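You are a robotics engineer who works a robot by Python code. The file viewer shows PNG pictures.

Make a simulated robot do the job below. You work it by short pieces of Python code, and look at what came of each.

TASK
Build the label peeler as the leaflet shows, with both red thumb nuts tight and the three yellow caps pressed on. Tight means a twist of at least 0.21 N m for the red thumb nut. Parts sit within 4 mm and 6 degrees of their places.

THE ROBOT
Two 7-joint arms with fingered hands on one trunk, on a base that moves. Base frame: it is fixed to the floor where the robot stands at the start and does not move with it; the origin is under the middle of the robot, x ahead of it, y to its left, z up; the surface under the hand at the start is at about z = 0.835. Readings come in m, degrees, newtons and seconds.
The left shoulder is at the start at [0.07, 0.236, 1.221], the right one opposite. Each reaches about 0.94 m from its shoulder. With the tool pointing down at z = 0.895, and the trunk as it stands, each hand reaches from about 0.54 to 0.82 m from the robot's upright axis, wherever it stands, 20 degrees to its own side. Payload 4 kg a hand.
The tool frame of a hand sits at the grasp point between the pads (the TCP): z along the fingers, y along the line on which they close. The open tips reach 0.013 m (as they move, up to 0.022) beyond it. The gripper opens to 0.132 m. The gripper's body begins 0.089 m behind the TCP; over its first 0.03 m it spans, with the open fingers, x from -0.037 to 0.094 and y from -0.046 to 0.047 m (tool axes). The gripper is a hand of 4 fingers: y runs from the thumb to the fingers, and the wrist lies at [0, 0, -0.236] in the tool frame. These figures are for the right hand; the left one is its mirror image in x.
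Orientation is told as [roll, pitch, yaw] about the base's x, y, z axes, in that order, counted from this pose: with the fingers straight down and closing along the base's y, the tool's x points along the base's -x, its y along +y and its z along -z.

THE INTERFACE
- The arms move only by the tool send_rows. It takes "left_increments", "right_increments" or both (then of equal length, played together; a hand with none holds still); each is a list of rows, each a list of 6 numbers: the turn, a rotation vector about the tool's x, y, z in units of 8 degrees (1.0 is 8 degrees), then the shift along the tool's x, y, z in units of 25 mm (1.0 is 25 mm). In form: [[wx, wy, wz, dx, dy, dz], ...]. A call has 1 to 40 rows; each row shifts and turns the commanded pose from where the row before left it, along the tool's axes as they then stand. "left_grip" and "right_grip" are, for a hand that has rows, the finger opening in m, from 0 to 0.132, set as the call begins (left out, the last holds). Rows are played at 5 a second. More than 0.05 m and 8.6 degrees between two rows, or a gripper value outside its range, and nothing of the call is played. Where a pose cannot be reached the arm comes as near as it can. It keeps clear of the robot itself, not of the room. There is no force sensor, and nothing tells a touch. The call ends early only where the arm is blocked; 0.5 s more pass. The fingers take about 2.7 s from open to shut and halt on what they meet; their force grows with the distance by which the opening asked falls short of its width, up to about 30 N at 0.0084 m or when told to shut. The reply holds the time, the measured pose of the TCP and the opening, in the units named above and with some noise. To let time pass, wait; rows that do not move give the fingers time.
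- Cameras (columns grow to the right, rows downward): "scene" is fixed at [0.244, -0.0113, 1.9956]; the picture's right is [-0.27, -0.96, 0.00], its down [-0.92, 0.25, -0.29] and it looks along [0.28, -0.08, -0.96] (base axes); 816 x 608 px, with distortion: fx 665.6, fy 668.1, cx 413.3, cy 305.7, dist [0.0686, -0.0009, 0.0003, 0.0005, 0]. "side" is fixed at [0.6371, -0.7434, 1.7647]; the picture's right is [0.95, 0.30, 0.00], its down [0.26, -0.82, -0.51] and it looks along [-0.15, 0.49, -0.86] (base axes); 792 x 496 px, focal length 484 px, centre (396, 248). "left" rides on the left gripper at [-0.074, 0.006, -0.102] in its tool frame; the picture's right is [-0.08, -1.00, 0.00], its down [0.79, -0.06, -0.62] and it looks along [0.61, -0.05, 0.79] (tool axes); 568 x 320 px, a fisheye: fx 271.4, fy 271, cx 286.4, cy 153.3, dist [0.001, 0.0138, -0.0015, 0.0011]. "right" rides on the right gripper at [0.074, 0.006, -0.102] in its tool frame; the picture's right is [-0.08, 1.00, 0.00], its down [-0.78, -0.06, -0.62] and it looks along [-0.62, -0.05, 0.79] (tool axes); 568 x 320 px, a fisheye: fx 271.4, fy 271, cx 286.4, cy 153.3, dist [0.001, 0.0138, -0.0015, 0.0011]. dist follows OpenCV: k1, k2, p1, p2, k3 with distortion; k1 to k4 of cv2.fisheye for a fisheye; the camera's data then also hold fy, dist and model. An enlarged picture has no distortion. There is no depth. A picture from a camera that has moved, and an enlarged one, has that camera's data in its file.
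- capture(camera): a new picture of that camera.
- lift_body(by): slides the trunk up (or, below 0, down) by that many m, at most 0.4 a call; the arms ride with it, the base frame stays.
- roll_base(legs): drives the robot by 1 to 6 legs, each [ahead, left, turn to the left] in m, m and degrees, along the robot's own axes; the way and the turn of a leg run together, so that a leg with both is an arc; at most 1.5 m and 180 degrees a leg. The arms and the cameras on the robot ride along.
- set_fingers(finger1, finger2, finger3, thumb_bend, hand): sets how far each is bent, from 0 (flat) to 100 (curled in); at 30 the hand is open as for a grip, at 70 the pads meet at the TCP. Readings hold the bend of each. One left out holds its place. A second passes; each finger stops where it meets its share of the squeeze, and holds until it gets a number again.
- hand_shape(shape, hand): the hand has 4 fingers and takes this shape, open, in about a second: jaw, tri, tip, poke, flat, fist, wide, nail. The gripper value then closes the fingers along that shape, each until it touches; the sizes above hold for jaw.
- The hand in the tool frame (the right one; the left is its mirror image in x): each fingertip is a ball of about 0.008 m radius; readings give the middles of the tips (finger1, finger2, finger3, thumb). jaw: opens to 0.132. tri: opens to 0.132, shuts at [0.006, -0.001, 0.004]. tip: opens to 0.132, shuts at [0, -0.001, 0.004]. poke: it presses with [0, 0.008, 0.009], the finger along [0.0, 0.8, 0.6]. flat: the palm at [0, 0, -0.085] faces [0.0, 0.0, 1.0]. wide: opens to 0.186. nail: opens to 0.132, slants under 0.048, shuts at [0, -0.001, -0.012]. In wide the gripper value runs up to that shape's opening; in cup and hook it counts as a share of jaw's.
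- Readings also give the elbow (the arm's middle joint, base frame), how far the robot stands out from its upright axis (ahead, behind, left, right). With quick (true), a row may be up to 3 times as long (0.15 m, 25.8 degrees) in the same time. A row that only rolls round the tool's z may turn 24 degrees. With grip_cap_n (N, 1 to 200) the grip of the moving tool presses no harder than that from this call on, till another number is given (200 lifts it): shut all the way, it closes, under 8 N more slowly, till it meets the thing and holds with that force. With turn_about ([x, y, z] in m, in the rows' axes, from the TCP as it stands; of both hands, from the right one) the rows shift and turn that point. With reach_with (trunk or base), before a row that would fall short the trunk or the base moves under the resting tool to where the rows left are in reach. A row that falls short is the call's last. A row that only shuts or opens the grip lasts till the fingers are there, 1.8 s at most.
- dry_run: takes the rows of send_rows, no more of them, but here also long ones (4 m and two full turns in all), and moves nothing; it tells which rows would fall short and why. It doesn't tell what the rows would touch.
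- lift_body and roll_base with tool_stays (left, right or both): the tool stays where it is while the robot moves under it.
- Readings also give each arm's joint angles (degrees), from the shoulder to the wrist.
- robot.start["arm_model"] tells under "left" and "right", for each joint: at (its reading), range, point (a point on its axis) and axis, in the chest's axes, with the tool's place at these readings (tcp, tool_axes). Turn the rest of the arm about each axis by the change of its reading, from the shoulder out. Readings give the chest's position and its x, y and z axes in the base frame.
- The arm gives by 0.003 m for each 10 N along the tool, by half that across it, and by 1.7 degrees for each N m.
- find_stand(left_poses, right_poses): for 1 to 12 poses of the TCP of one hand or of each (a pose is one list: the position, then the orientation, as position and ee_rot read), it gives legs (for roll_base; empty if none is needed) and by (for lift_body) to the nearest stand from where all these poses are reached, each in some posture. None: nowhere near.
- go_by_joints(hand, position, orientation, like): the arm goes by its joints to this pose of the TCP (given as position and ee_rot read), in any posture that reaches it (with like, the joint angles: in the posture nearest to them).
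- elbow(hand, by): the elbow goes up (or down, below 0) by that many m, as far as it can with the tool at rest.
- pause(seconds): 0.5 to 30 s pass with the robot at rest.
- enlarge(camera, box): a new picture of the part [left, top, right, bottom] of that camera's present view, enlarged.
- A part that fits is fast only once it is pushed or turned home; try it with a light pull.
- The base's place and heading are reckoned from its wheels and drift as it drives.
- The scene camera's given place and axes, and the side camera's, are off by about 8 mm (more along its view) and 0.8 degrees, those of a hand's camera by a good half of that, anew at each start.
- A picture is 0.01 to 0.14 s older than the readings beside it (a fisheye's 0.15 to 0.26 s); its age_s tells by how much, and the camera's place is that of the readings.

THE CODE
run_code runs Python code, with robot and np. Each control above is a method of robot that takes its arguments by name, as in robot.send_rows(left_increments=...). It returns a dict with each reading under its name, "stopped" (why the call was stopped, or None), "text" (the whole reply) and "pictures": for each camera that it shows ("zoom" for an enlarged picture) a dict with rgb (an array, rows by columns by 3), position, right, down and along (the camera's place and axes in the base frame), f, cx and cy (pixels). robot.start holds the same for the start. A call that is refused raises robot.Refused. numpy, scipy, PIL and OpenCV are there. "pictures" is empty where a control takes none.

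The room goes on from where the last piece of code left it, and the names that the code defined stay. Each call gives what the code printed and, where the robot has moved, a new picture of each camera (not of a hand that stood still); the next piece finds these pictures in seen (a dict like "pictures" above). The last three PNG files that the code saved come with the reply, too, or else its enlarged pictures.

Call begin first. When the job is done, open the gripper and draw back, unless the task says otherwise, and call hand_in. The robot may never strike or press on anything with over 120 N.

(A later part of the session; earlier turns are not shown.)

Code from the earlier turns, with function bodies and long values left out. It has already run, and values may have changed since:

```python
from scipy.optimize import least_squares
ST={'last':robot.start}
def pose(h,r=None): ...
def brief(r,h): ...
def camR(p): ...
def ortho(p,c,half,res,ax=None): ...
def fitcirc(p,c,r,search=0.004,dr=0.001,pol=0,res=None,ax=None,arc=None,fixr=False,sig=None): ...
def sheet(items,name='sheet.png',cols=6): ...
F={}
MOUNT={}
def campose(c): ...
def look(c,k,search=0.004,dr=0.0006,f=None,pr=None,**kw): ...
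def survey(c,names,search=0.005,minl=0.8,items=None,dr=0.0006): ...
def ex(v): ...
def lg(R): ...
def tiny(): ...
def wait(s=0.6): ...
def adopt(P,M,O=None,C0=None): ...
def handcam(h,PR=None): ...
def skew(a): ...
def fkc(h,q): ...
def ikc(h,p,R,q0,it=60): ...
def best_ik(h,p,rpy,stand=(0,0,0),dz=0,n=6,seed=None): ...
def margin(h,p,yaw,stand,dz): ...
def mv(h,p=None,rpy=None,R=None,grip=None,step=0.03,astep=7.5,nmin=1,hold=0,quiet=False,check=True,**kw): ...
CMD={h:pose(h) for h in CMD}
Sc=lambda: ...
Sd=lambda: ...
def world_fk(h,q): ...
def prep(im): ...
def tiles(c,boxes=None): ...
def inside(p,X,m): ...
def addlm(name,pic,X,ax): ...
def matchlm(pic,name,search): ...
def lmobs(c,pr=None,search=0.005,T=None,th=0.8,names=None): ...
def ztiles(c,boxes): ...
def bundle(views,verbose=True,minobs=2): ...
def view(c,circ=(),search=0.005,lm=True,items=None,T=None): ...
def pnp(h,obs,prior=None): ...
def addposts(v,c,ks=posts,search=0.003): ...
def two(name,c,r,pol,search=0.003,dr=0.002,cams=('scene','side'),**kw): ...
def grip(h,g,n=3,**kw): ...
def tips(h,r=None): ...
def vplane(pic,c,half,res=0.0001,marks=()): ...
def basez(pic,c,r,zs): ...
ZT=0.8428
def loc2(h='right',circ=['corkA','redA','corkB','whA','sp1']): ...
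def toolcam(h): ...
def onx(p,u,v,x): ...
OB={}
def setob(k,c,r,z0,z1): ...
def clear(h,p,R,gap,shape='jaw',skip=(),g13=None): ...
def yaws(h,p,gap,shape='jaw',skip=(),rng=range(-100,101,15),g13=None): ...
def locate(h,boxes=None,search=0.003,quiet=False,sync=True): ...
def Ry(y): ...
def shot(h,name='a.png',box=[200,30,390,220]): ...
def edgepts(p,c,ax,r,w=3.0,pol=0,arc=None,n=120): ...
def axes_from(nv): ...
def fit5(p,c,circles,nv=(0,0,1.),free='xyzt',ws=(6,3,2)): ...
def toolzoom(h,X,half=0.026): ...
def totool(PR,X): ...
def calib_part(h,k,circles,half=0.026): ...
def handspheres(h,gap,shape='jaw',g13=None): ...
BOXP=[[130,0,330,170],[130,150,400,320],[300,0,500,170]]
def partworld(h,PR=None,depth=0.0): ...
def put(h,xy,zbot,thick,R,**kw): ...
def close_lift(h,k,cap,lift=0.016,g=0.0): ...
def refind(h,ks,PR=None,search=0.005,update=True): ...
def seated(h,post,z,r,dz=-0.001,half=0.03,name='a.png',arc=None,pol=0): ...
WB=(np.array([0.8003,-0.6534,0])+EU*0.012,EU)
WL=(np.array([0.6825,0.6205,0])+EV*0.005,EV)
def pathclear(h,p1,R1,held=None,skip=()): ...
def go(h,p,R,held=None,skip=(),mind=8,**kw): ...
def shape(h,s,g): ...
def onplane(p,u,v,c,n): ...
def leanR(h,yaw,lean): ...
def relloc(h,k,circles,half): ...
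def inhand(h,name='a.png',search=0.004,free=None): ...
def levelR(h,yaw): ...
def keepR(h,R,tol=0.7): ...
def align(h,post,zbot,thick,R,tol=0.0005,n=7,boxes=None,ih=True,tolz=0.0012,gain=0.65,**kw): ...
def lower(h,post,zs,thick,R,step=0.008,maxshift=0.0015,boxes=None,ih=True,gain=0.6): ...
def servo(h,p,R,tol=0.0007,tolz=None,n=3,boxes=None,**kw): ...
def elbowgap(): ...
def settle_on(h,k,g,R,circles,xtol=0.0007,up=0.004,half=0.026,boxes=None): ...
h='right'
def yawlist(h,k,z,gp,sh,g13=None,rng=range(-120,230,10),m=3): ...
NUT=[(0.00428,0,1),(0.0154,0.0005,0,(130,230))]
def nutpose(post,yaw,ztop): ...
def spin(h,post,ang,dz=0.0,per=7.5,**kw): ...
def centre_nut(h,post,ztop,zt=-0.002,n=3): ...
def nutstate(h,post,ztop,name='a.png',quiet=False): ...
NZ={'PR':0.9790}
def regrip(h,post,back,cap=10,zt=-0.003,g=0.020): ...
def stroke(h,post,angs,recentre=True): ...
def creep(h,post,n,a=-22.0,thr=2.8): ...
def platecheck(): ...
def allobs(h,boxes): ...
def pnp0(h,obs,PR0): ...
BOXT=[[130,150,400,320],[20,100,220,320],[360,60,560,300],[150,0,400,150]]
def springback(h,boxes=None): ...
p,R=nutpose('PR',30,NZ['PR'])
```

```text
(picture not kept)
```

```python
locate(h,BOXP);p,R=nutpose('PR',15,NZ['PR']);servo(h,p,R,boxes=BOXP,step=0.008,tolz=0.001)
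s0=nutstate(h,'PR',NZ['PR'])
grip(h,0.015,1,grip_cap_n=20);wait(1)
ok=creep(h,'PR',2,a=-4.5,thr=9)
springback(h);s=nutstate(h,'PR',NZ['PR']);tiny()
```

```text
loc right 11 [ 0.5989 -0.1382  0.9725] [ 0.06 -0.31  0.03] -cmd [-0.2  0.8 -0.4] -meas [-0.3  0.5 -0.7] sd [0.14 0.23 0.23]
 loc right 15 [ 0.5987 -0.1391  0.9729] [ 0.19  0.29 14.89] -cmd [-0.5 -0.4  0.5] -meas [-0.5 -0.7  0.5] sd [0.13 0.1  0.15]
 loc right 15 [ 0.5987 -0.139   0.9729] [ 0.2   0.3  14.86] -cmd [-0.5 -0.1  0.4] -meas [-0.4 -0.6  0.5] sd [0.12 0.1  0.15]
 loc right 15 [ 0.5988 -0.1383  0.9715] [ 0.19  0.3  14.86] -cmd [-0.3  0.6 -1. ] -meas [-0.5 -0.5  0.7] sd [0.12 0.1  0.15]
 nut [-0.  -1.4 -3.5] inl 0.48 0.83 out 4.71 mm phase 1.8 amp 0.027 rpy [0.3, 0.3, 14.8] gap 0.0472 j7 68.6
 nut [-0.6 -0.9 -3.7] inl 0.49 0.85 out 4.71 mm phase 1.9 amp 0.026 rpy [0.3, 0.3, 15.0] gap 0.0265 j7 68.4
 nut [-0.3 -1.  -3.8] inl 0.59 0.82 out 4.69 mm phase -2.5 amp 0.029 rpy [0.1, 0.2, 10.8] gap 0.0265 j7 72.7
 nut [-0.5 -1.  -3.8] inl 0.62 0.81 out 4.70 mm phase -7.0 amp 0.031 rpy [0.0, 0.2, 6.3] gap 0.0265 j7 76.8
springback n=13 dp [ 0.4   0.25 -0.1 ] drot [-0.02  -0.033 -0.16 ] sd 0.015 => 0.09 N m readings [0.0, 0.2, 6.3] [0.0, 0.2, 6.2] 76.8 76.9
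 nut [ 0.1 -1.2 -4.1] inl 0.59 0.85 out 4.74 mm phase -7.1 amp 0.031 rpy [0.0, 0.2, 6.2] gap 0.0482 j7 76.9
at 851 s; pictures: scene, right, side, sheet.png, a.png, t.png
```

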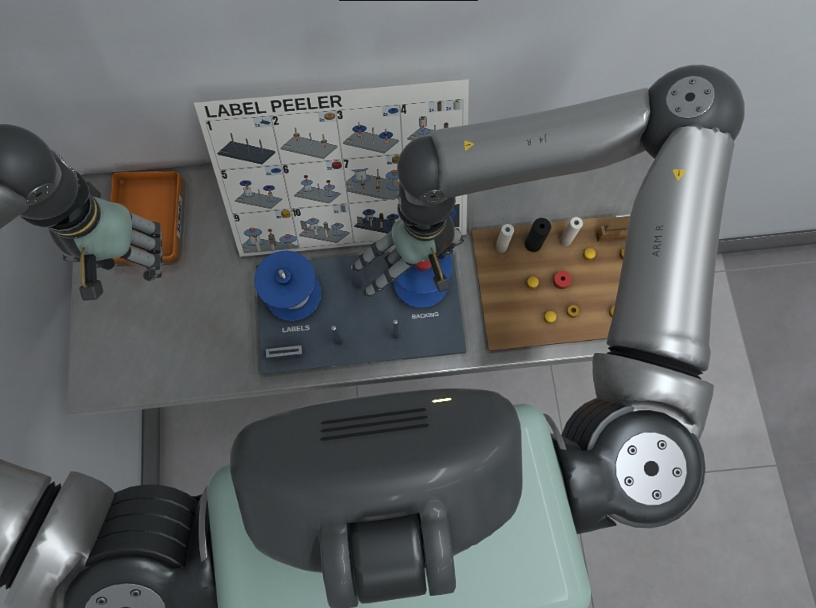

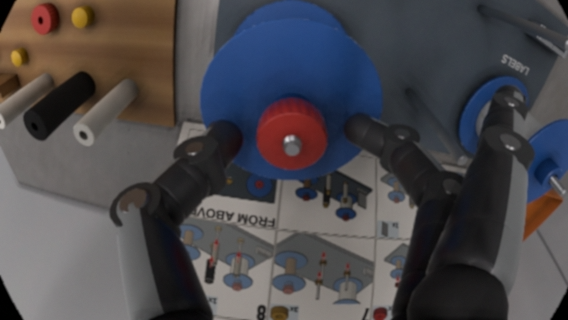

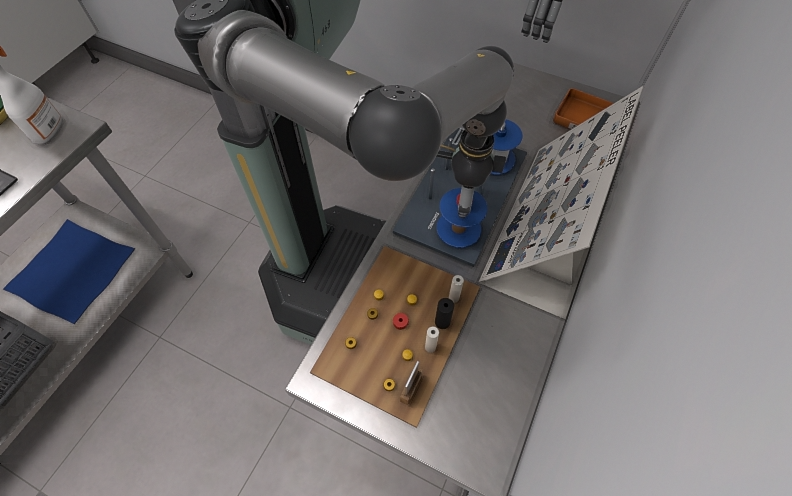

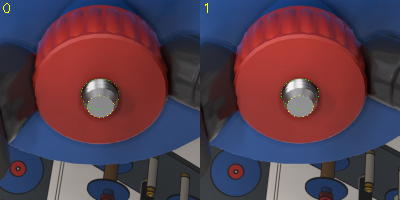

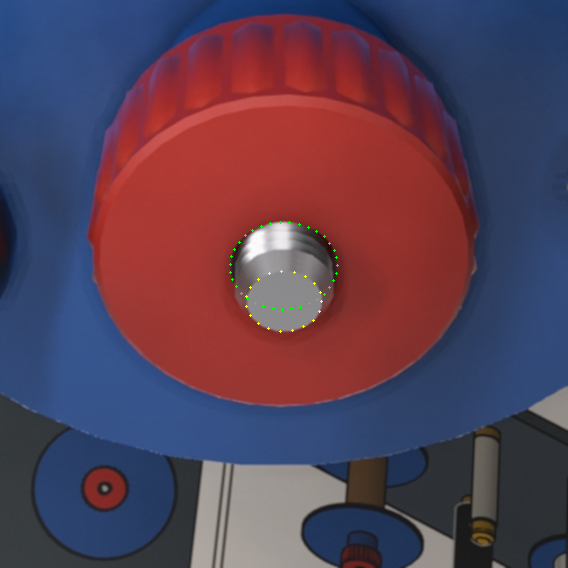

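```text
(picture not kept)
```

```python
import inspect
h='right'
CMD[h]=pose(h)
mv(h,CMD[h][0]+[0,0,0.05],step=0.012,quiet=True);wait()
setob('nutR',F['PR']['c'],0.0165,0.96,0.975)
shape(h,'jaw',0.044);NOFF=np.array([0,0.0025,0]);tips(h)
brief(ST['last'],h)
yawlist(h,'redB',ZT+0.0142,0.044,'jaw')
print(F['redB']);print(OB['nutR'],OB['PR'])
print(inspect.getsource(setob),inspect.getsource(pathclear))
```

```text
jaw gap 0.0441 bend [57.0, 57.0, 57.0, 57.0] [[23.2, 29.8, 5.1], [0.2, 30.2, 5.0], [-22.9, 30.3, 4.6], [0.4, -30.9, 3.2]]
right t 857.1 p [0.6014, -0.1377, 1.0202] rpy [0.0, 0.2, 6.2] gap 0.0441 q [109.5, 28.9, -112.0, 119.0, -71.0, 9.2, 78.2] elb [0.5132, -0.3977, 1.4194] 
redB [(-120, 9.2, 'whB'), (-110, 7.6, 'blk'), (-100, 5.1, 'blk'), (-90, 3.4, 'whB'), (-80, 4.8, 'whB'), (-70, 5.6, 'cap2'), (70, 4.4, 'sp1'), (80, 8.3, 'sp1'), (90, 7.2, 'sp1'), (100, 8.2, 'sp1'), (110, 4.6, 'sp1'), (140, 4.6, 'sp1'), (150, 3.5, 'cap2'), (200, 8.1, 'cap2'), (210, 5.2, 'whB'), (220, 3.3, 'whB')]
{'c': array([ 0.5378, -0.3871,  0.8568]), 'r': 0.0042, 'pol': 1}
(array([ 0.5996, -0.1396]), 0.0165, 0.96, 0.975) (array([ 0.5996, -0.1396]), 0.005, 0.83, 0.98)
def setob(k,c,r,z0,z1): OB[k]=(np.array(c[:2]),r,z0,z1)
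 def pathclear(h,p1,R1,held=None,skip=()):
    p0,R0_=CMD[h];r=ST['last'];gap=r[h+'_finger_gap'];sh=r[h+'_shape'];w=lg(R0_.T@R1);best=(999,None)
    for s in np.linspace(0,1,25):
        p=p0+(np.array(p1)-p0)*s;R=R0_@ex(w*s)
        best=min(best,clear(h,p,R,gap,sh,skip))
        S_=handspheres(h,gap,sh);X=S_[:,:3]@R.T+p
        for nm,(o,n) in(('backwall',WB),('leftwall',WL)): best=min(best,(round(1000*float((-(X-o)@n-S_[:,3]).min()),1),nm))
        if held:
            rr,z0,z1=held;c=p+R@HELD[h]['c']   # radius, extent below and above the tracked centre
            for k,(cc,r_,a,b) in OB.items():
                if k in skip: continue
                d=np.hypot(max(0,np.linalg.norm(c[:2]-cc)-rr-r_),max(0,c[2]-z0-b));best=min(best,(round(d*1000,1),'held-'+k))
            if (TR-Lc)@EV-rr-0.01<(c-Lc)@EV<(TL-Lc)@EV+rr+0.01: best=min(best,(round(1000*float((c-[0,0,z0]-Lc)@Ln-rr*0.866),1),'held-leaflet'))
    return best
at 857 s; pictures: scene, right, side
```

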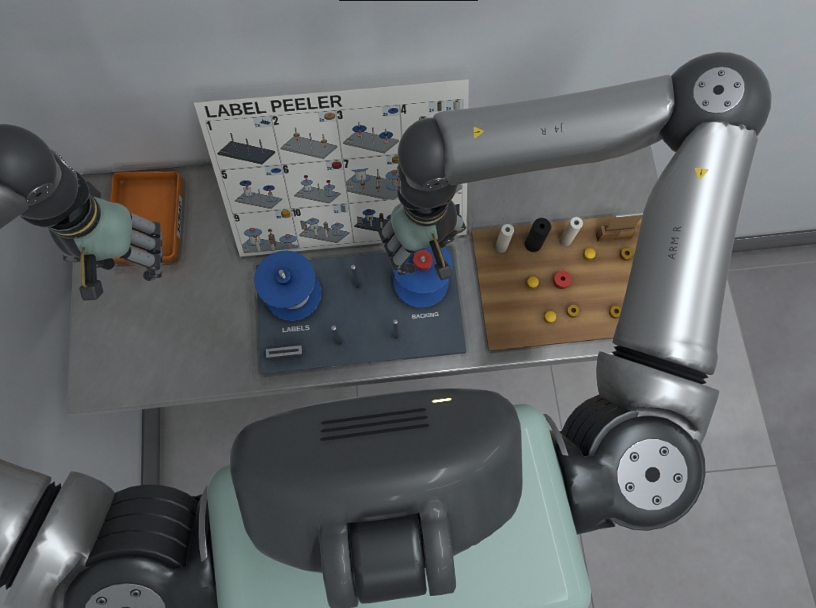

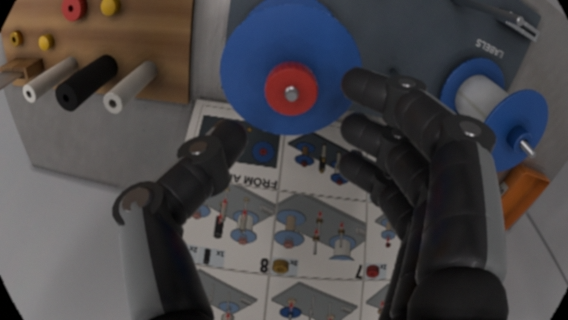

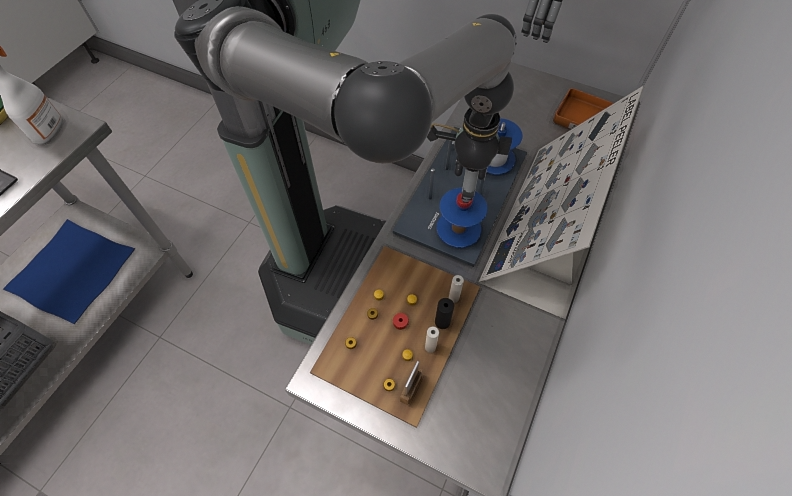

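```python
k='redB';R=Ry(90)
g=np.array([*F[k]['c'][:2],ZT+0.0142])+R@[0,-0.001,0]
go(h,np.array([0.54,-0.25,1.03]),Ry(50))
go(h,g+[0,0,0.12],R)
locate(h)
go(h,g+[0,0,0.04],R,skip=[k],mind=5,step=0.02)
locate(h);tiny()
```

```text
go right [0.541, -0.2507, 1.029] [0.4, -0.2, 49.9] gap 0.0442 q [118, 51, -120, 134, -72, 8, 26] elb [0.421, -0.4991, 1.425] clear (np.float64(29.8), 'PR')
go right [0.5358, -0.3865, 0.9785] [-0.1, -0.2, 89.7] gap 0.0442 q [118, 71, -130, 125, -74, -1, -43] elb [0.3257, -0.5641, 1.3682] clear (np.float64(51.0), 'blk')
 loc right 4 [ 0.537  -0.3884  0.9774] [-0.13 -0.12 89.7 ] -cmd [ 1.2 -1.9 -1.1] -meas [ 1.2 -1.9 -1.1] sd [0.16 0.16 0.14]
go right [0.5403, -0.3863, 0.897] [0.0, 0.4, 90.0] gap 0.0442 q [98, 69, -123, 119, -66, -10, -47] elb [0.35, -0.5583, 1.3305] clear (np.float64(16.5), 'blk')
 loc right 3 [ 0.5401 -0.3873  0.8973] [-0.01  0.36 90.03] -cmd [-0.2 -1.   0.3] -meas [-0.2 -1.   0.3] sd [0.09 0.06 0.08]
at 864 s; pictures: scene, right, side, t.png
```

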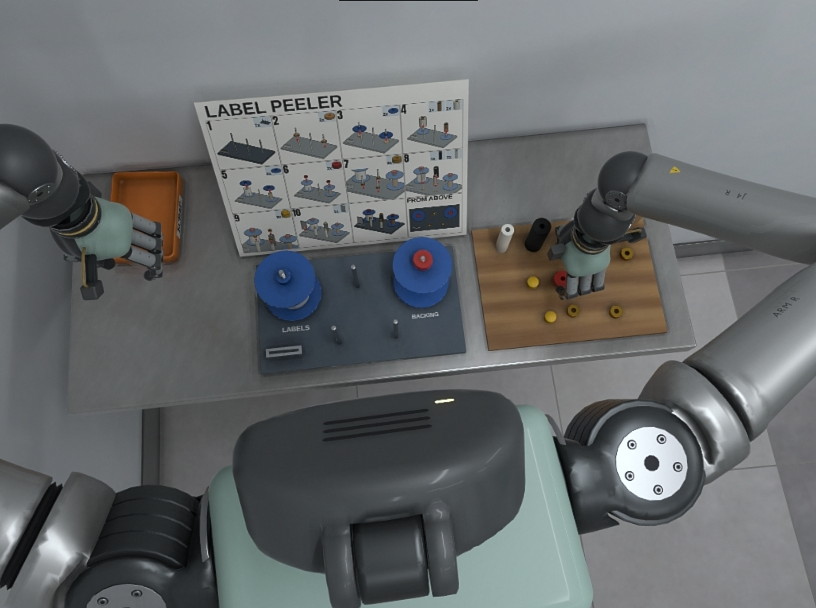

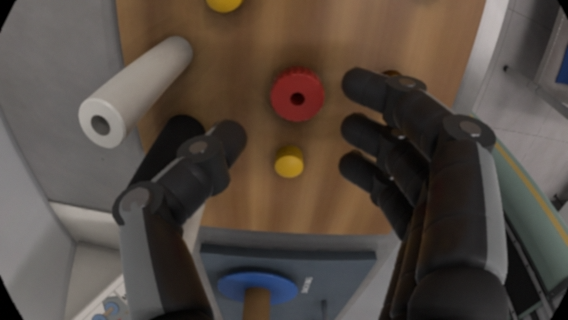

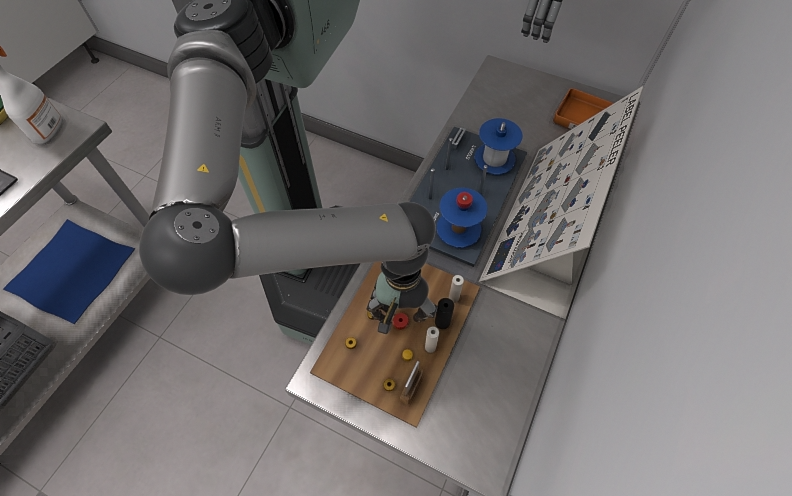

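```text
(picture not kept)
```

```python
servo(h,g+[0,0,0.018],R,step=0.01,n=2,tol=0.001,tolz=0.002)
settle_on(h,k,g,R,NUT,half=0.022);tiny()
```

```text
loc right 3 [ 0.5386 -0.3867  0.8756] [-0.05  0.33 90.03] -cmd [-0.1  0.4  0.6] -meas [-0.2 -0.8  0.6] sd [0.07 0.04 0.06]
 loc right 3 [ 0.5382 -0.3874  0.8614] [-0.07  0.3  90.02] -cmd [-0.6 -0.3  0.4] -meas [-0.  -0.7 -0.9] sd [0.05 0.04 0.05]
 loc right 1 [ 0.5394 -0.3864  0.8569] [-0.   0.4 90. ] -cmd [ 0.6  0.7 -0.1] -meas [-0.8 -0.3 -0.2] sd [0.05 0.41 0.6 ]
 loc right 2 [ 0.5392 -0.3872  0.8573] [-0.03  0.37 90.07] -cmd [0.5 0.5 0.3] -meas [ 0.6 -0.4 -0.9] sd [0.05 0.09 0.13]
before [-0.12  1.48  0.56] [ 4.3556 15.4583] 0.9916666666666667
jaw gap 0.0442 bend [57.0, 57.0, 57.0, 57.0] [[23.2, 29.8, 5.1], [0.2, 30.2, 5.0], [-22.9, 30.3, 4.6], [0.4, -30.9, 3.2]]
at 870 s; pictures: scene, right, side, t.png
```

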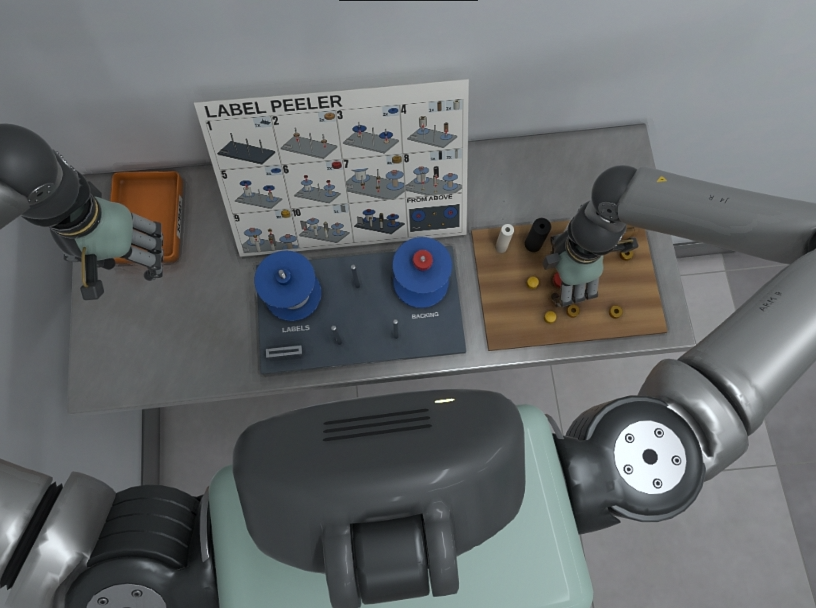

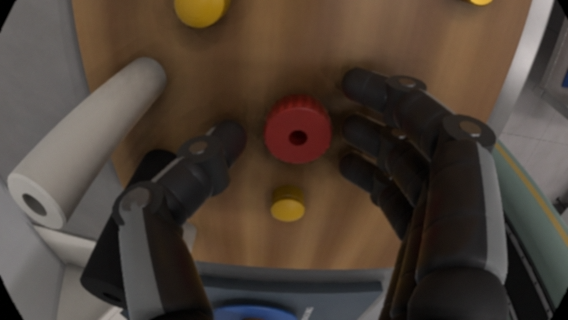

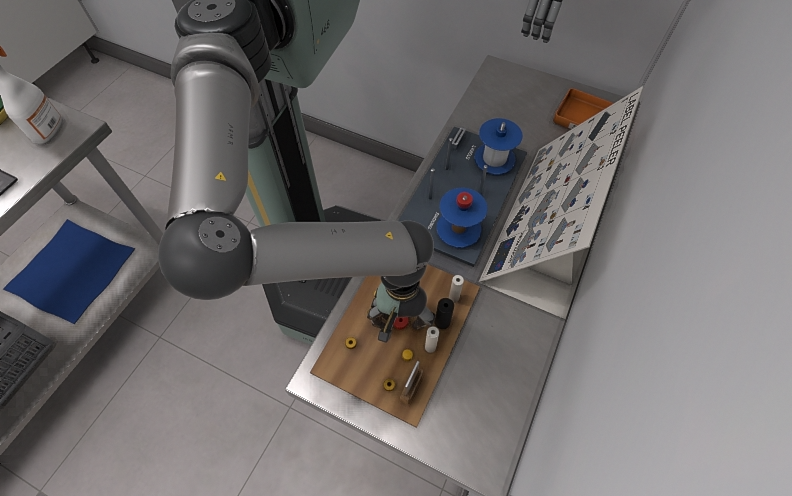

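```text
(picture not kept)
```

```python
f=close_lift(h,k,10,g=0.020);del OB[k]
```

```text
jaw gap 0.0256 bend [66.0, 61.0, 66.0, 62.0] [[22.7, 15.7, 3.0], [0.4, 23.6, 6.1], [-23.3, 15.7, 3.9], [-0.7, -20.4, 1.9]]
 inhand redB [-0.3   2.29  0.2 ] tilt [-0.29 -3.7 ] inl 0.96 moved [-0.19  0.81 -0.36]
jaw gap 0.0253 bend [67.0, 61.0, 66.0, 62.0] [[22.8, 14.9, 3.0], [0.4, 23.6, 6.1], [-23.5, 15.4, 4.5], [-0.7, -20.4, 1.9]]
 inhand redB [-0.18  2.38  0.1 ] tilt [-0.39 -4.09] inl 0.87 moved [ 0.12  0.09 -0.1 ]
at 874 s; pictures: scene, right, side, b.png, a.png
```

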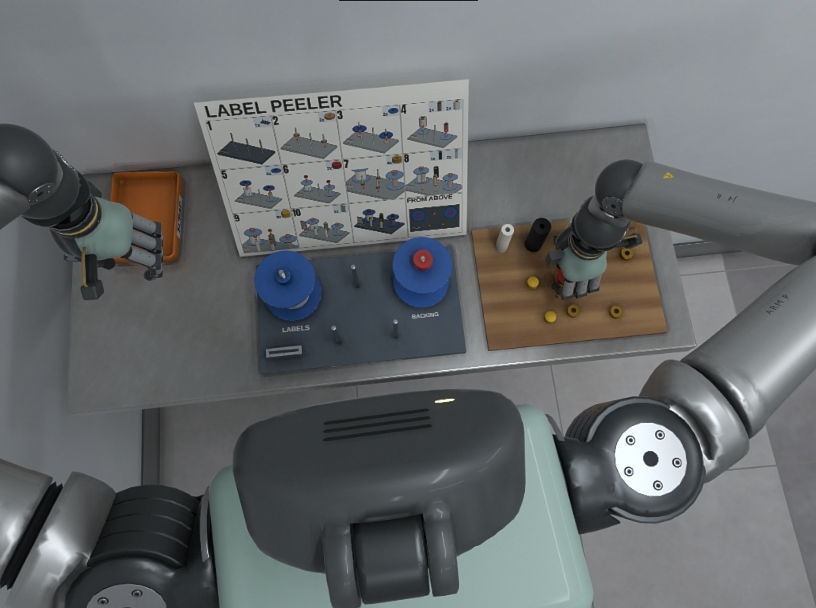

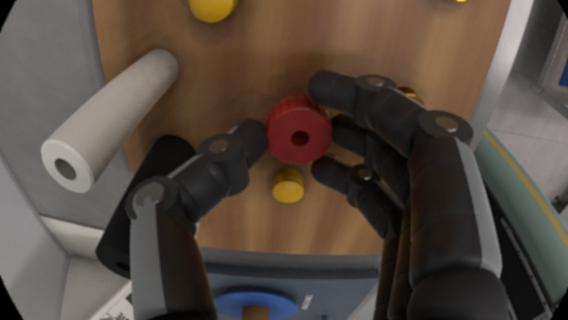

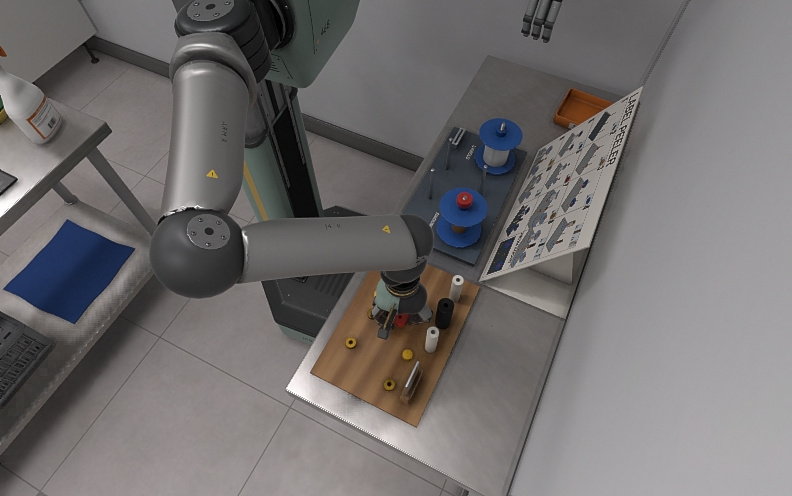

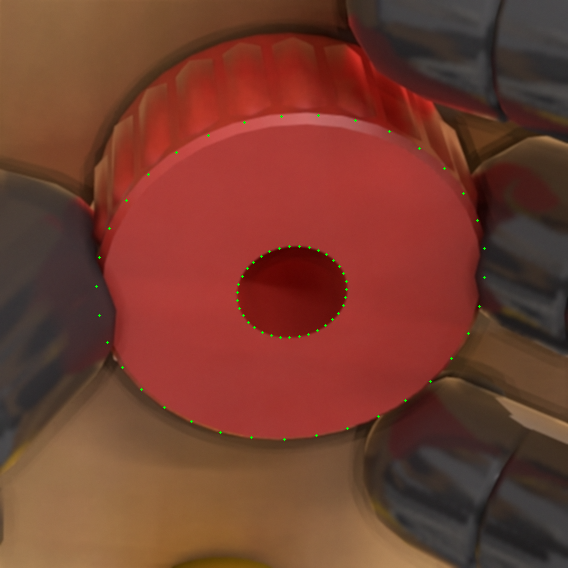

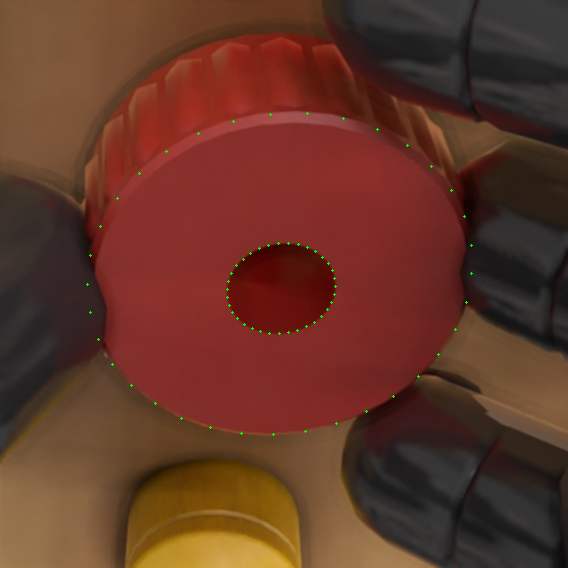

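```python
go(h,CMD[h][0]+[0,0,0.165],Ry(90),held=(0.016,0.014,0),mind=4,step=0.02)
brief(ST['last'],'left');print(WL,WB)
```

```text
go right [0.5399, -0.3852, 1.0391] [0.0, 0.5, 90.0] gap 0.0214 q [123, 72, -123, 127, -84, 7, -41] elb [0.3211, -0.5644, 1.3818] clear (np.float64(15.7), 'blk')
left t 876.6 p [0.6616, 0.2779, 1.0994] rpy [0.0, -0.2, 169.9] gap 0.041 q [131.4, 51.8, -128.5, 115.5, -75.8, 20.1, 51.8] elb [0.458, 0.4824, 1.464] 
(array([0.6833, 0.6254, 0.    ]), array([0.1599, 0.9871, 0.    ])) (array([ 0.8121, -0.6553,  0.    ]), array([ 0.9871, -0.1599,  0.    ]))
at 877 s; pictures: scene, right, side
```

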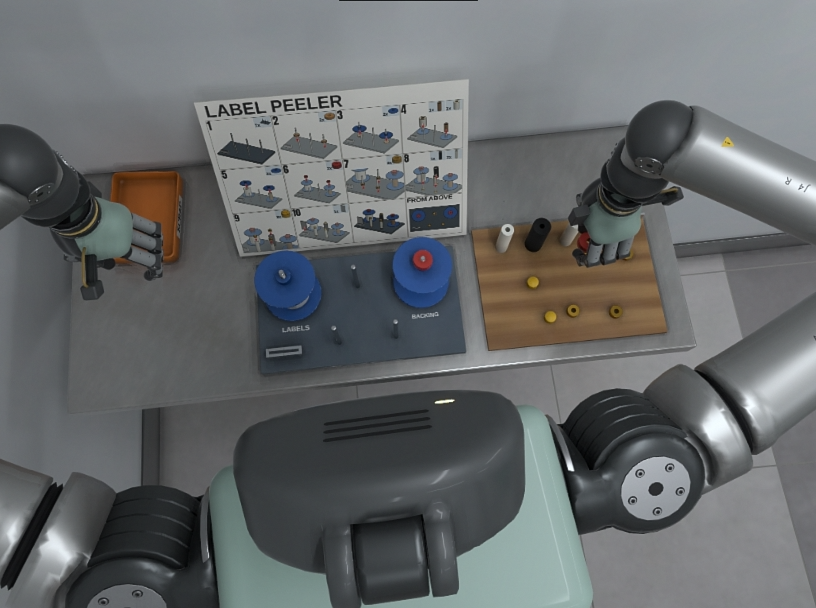

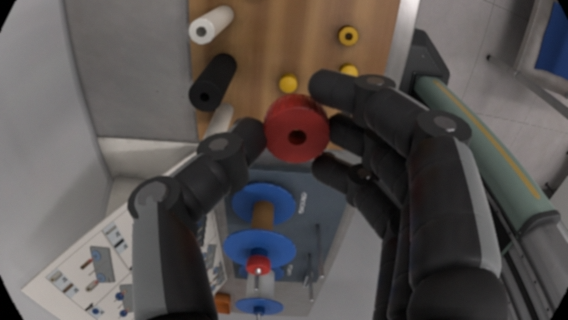

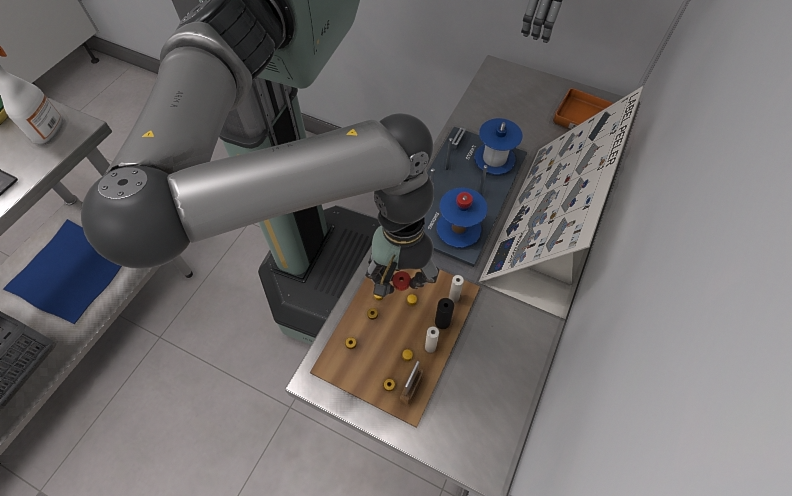

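```python
CMD['left']=pose('left')
go('left',np.array([0.66,0.34,1.11]),Ry(170),step=0.015)
go(h,np.array([0.56,-0.15,1.04]),Ry(45),held=(0.016,0.014,0))
R=levelR(h,0)
go(h,put(h,F['PL']['c'][:2],1.005,0.014,R),R,held=(0.016,0.014,0))
align(h,'PL',0.992,0.014,R,n=1)
```

```text
go left [0.6603, 0.3395, 1.111] [0.0, -0.2, 169.9] gap 0.041 q [135, 59, -131, 112, -82, 20, 41] elb [0.4281, 0.5134, 1.4519] clear (np.float64(179.3), 'dL2')
go right [0.5597, -0.1505, 1.0405] [0.4, -0.2, 45.2] gap 0.0213 q [114, 33, -112, 129, -70, 10, 45] elb [0.4928, -0.423, 1.4414] clear (np.float64(50.5), 'held-PR')
go right [0.6365, 0.0847, 1.0195] [4.2, 0.3, 0.0] gap 0.0213 q [104, -3, -105, 90, -70, 14, 90] elb [0.5607, -0.2093, 1.4003] clear (np.float64(25.0), 'held-PL')
 loc right 10 [0.6367 0.0849 1.0075] [4.19 0.31 0.05] -cmd [ 0.5 -0.1  1.6] -meas [-0.  -0.3 -0.9] sd [0.18 0.21 0.24]
 inhand redB [-0.1   0.86  0.99] tilt [ 0.38 -1.08] inl 0.93 moved [ 0.08 -1.52  0.89]
  err [ 0.2  -0.8   0.64] lean [-0.69  3.11]
at 887 s; pictures: scene, right, left, side, a.png
```

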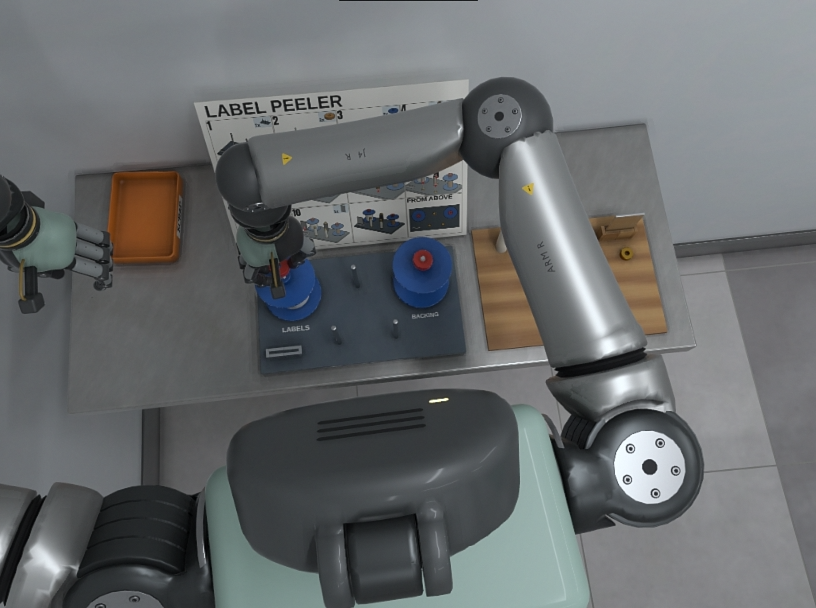

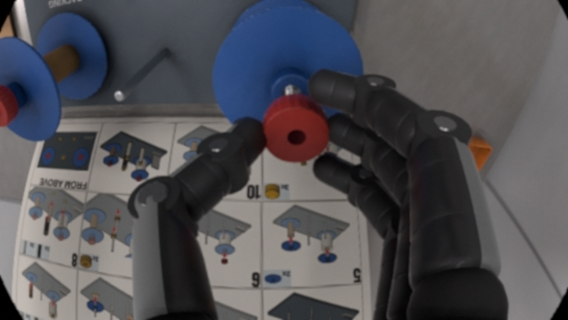

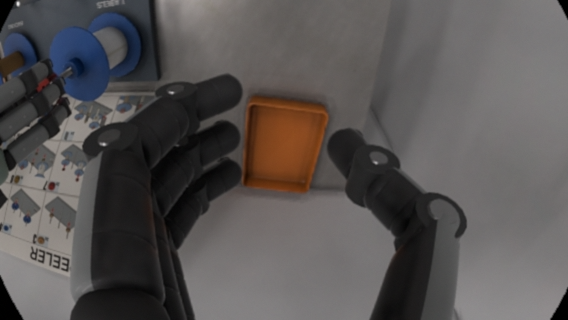

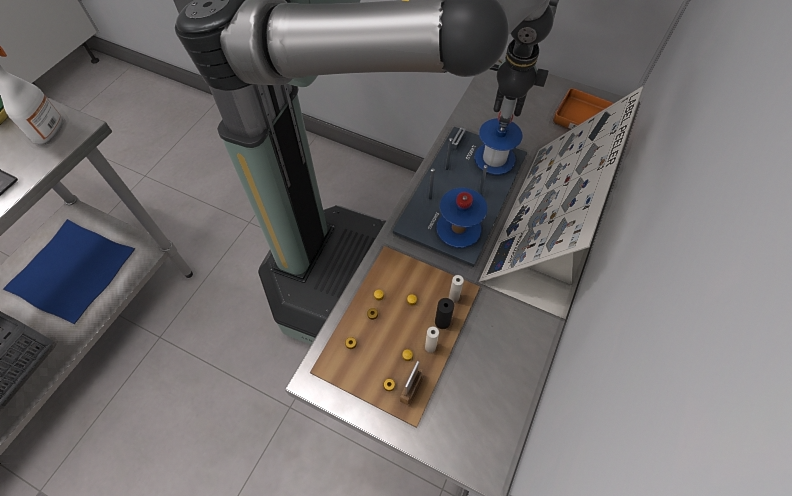

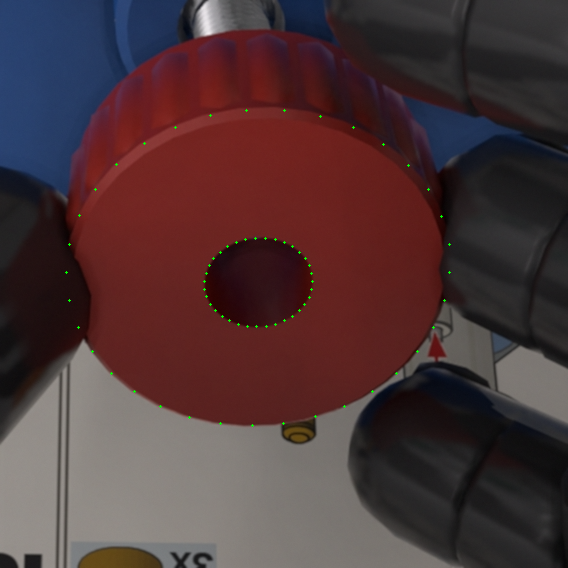

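```python
R=levelR(h,0)
align(h,'PL',0.988,0.014,R,n=2)
R=levelR(h,0)
align(h,'PL',0.982,0.014,R,n=6);tips(h)
```

```text
loc right 11 [0.6355 0.0865 1.0023] [ 0.85 -0.44 -0.01] -cmd [-0.8 -0.1 -0.7] -meas [ 0.3 -0.8  0.8] sd [0.18 0.2  0.24]
 inhand redB [0.02 0.9  0.76] tilt [ 0.41 -1.12] inl 0.98 moved [ 0.12  0.04 -0.24]
  err [-0.9  -0.1  -0.42] lean [ 0.02 -0.28]
  err [-0.88  0.09 -0.37] lean [ 0.02 -0.29]
 loc right 11 [0.6355 0.0864 0.997 ] [ 0.84 -0.43 -0.01] -cmd [-0.9 -0.2  0.3] -meas [-0.  -0.5  0.7] sd [0.17 0.19 0.24]
 inhand redB [0.14 0.9  0.58] tilt [ 0.54 -1.13] inl 0.96 moved [ 0.13  0.   -0.18]
  err [-1.1  -0.25  0.46] lean [-0.12 -0.29]
  err [-0.14 -0.21 -0.44] lean [-0.13 -0.28]
jaw gap 0.0213 bend [66.0, 61.0, 65.0, 63.0] [[23.7, 14.8, 3.9], [-0.6, 22.1, 6.0], [-23.0, 15.5, 4.6], [0.2, -21.8, 4.3]]
at 892 s; pictures: scene, right, side, a.png
```

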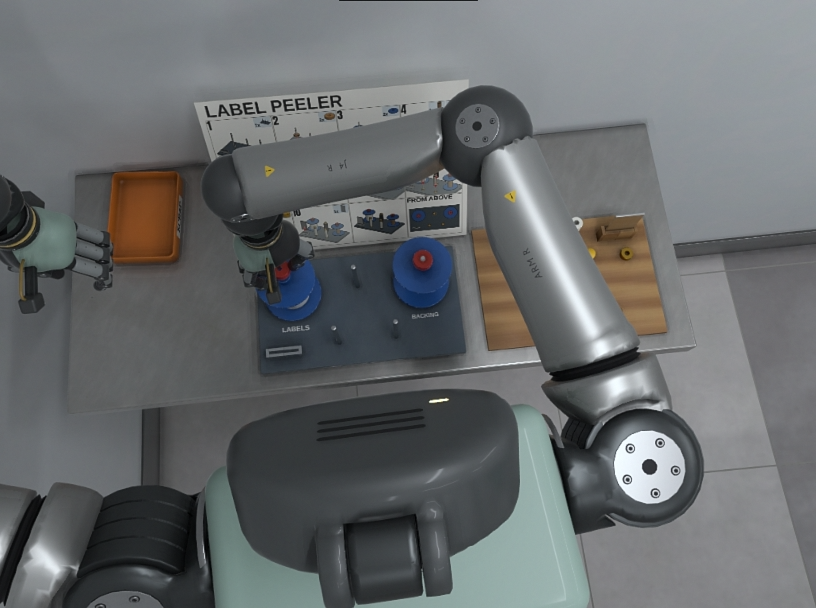

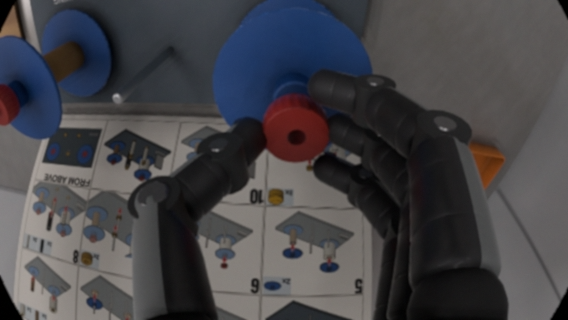

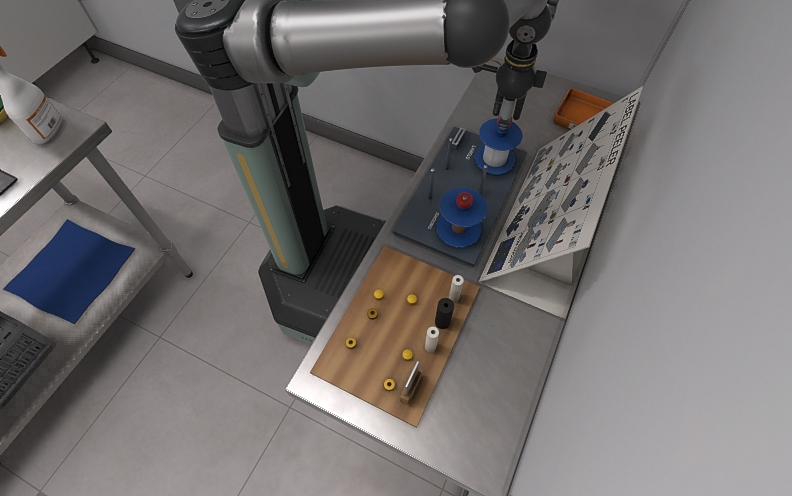

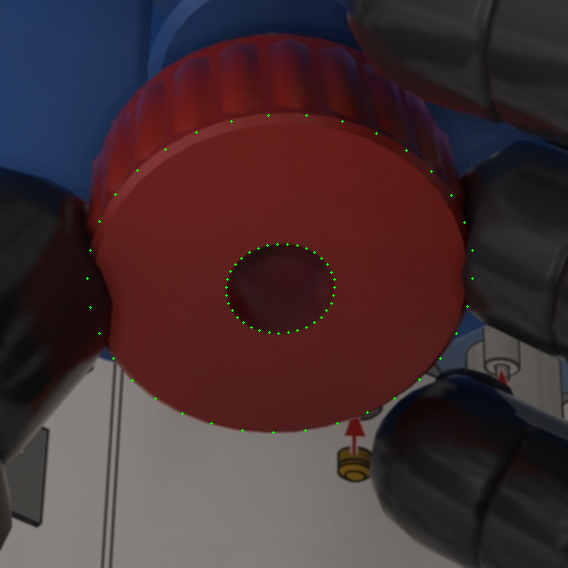

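```python
lower(h,'PL',[0.9775,0.973,0.9685,0.9655],0.014,R,step=0.004)
```

```text
loc right 10 [0.6366 0.0868 0.9912] [ 0.82 -0.41 -0.03] -cmd [ 0.1  0.3 -0.9] -meas [-0.9  0.4  0.7] sd [0.19 0.2  0.24]
 inhand redB [0.08 1.13 0.73] tilt [ 1.63 -2.48] inl 0.90 moved [-0.06  0.23  0.15]
  at 0.9775 err [-0.19  0.13 -1.  ] gap 0.0209
 loc right 9 [0.6366 0.0871 0.9884] [ 0.85 -0.38  0.03] -cmd [-0.1  0.3  0.7] -meas [-0.7 -0.1 -0.2] sd [0.18 0.2  0.24]
 inhand redB [0.16 0.91 0.53] tilt [ 1.75 -2.06] inl 0.81 moved [ 0.08 -0.23 -0.2 ]
  at 0.973 err [-0.33  0.27  0.85] gap 0.0212
 loc right 9 [0.6383 0.086  0.9825] [ 0.9  -0.34  0.1 ] -cmd [ 1.5 -0.9 -0.5] -meas [-0.9 -0.2 -0.7] sd [0.18 0.2  0.25]
 inhand redB [1.63 1.41 3.09] tilt [-0.43 -1.01] inl 0.91 moved [1.47 0.51 2.56]
  at 0.9685 err [ 0.41  0.   -3.05] gap 0.0193
  HALT
at 897 s; pictures: scene, right, side, a.png
```

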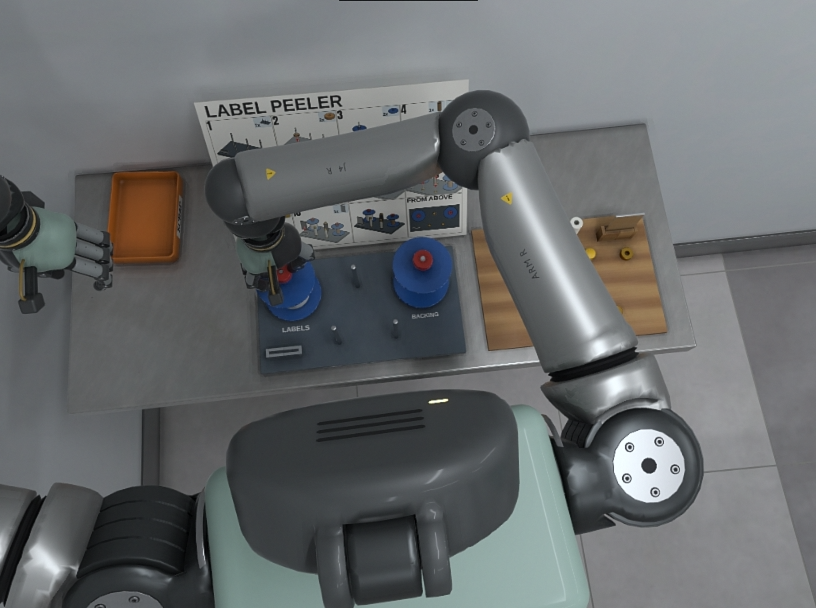

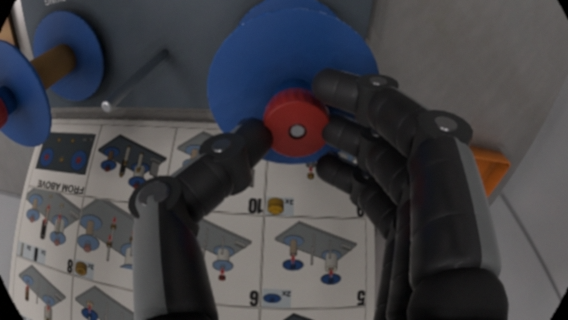

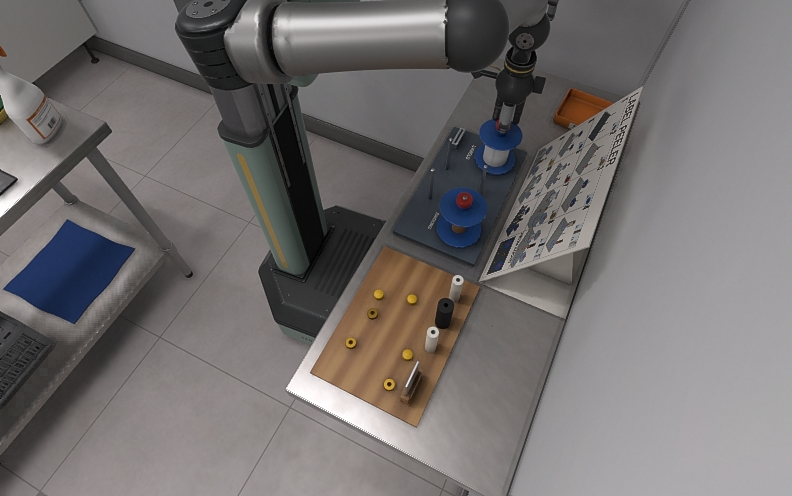

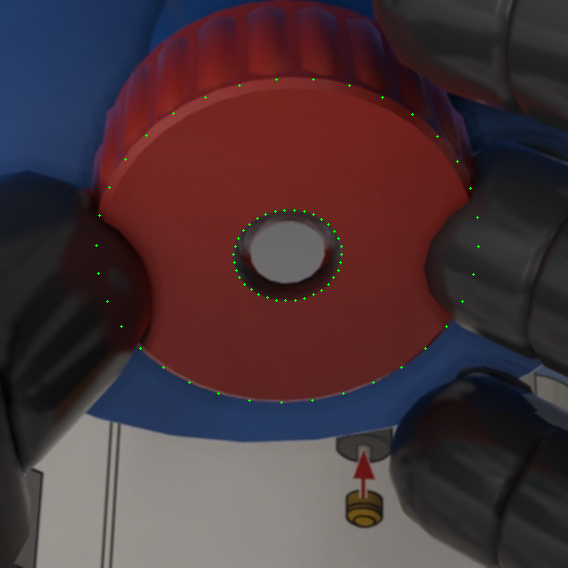

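```python
NZ['PL']=0.9795
print([(y,clear(h,nutpose('PL',y,0.972)[0],Ry(y),0.048,'jaw',['PL'])) for y in range(-60,240,30)])
regrip(h,'PL',220);tips(h);s=nutstate(h,'PL',NZ['PL'])
```

```text
[(-60, (np.float64(10.0), 'hubL')), (-30, (np.float64(10.0), 'hubL')), (0, (np.float64(10.0), 'hubL')), (30, (np.float64(10.0), 'hubL')), (60, (np.float64(10.0), 'hubL')), (90, (np.float64(10.0), 'hubL')), (120, (np.float64(10.0), 'hubL')), (150, (np.float64(10.0), 'hubL')), (180, (np.float64(10.0), 'hubL')), (210, (np.float64(10.0), 'hubL'))]
 nut [1.  1.3 4.7] inl 0.97 0.96 out -0.50 mm phase -7.2 amp 0.019 rpy [-0.1, -0.1, -140.3] gap 0.0471 j7 -121.7
 nut [-1.2  3.1 -2.1] inl 0.94 0.99 out -0.41 mm phase -7.0 amp 0.022 rpy [-0.1, -0.2, -140.3] gap 0.0471 j7 -121.7
 nut [-0.1  2.6 -3.1] inl 0.93 0.99 out -0.48 mm phase -7.1 amp 0.022 rpy [-0.1, -0.2, -140.3] gap 0.0471 j7 -121.7
jaw gap 0.0237 bend [67.0, 60.0, 67.0, 63.0] [[23.1, 14.9, 4.2], [-0.3, 24.6, 5.8], [-23.2, 14.1, 4.0], [-0.1, -19.4, 3.2]]
 nut [ 0.2  2.7 -3.6] inl 0.94 0.99 out -0.49 mm phase 5.8 amp 0.040 rpy [0.0, -0.1, -140.3] gap 0.0237 j7 -121.6
at 912 s; pictures: scene, right, side, a.png
```

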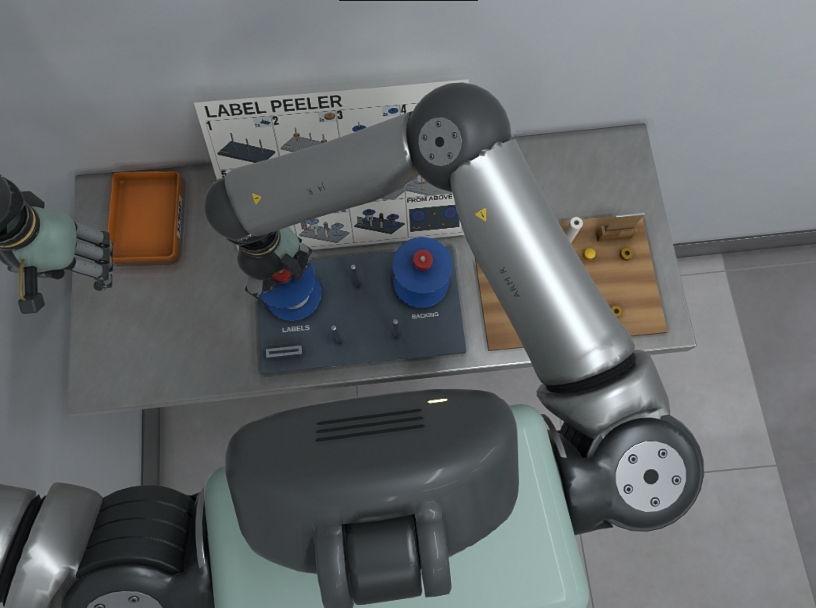

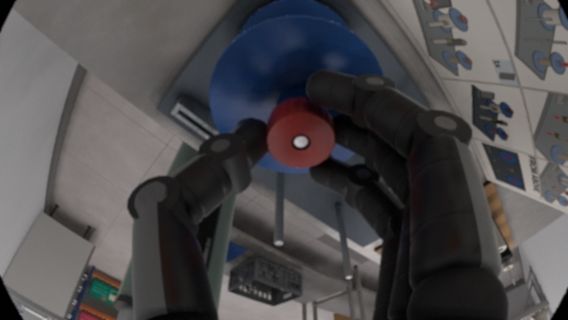

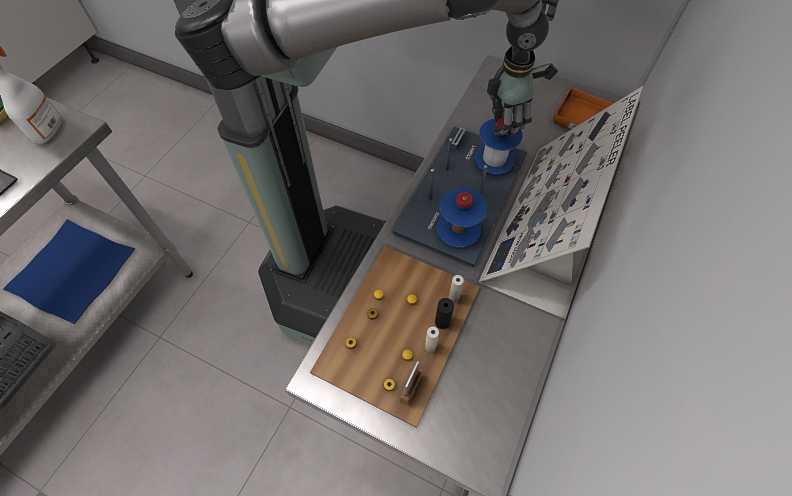

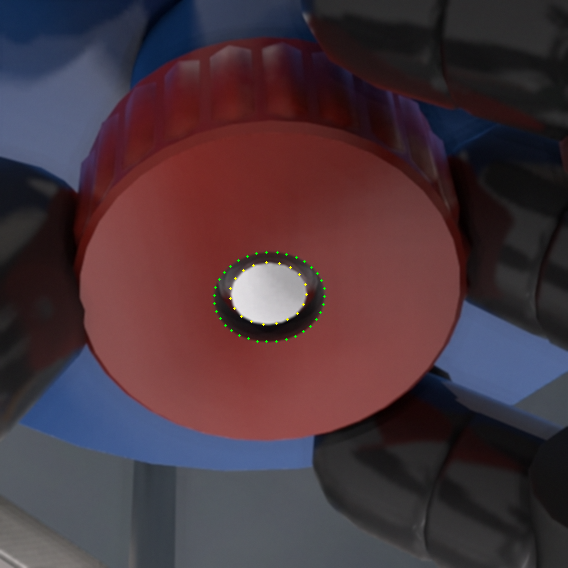

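```python
NZ['PL']=F['PL']['c'][2]+0.0005
ok=stroke(h,'PL',[-65,-105,-105]);print(ok,NZ)
```

```text
nut [ 0.2  2.7 -3.6] inl 0.87 0.99 out -0.52 mm phase 5.8 amp 0.038 rpy [0.0, -0.1, -140.3] gap 0.0237 j7 -121.6
 nut [ 0.2  2.4 -3.6] inl 0.43 0.86 out -0.33 mm phase 4.4 amp 0.040 rpy [0.2, 0.3, 154.9] gap 0.0237 j7 -64.2
 nut [-0.2  1.8 -3. ] inl 0.74 0.86 out 0.08 mm phase 1.6 amp 0.033 rpy [0.0, 0.2, 49.7] gap 0.0233 j7 38.8
 nut [-0.4  1.7 -2.7] inl 0.57 0.92 out 0.47 mm phase 0.4 amp 0.041 rpy [0.1, 0.1, -55.0] gap 0.0224 j7 144.0
True {'PR': np.float64(0.9743112855999205), 'PL': np.float64(0.9789295498123355)}
at 923 s; pictures: scene, right, side, a.png, sheet.png
```

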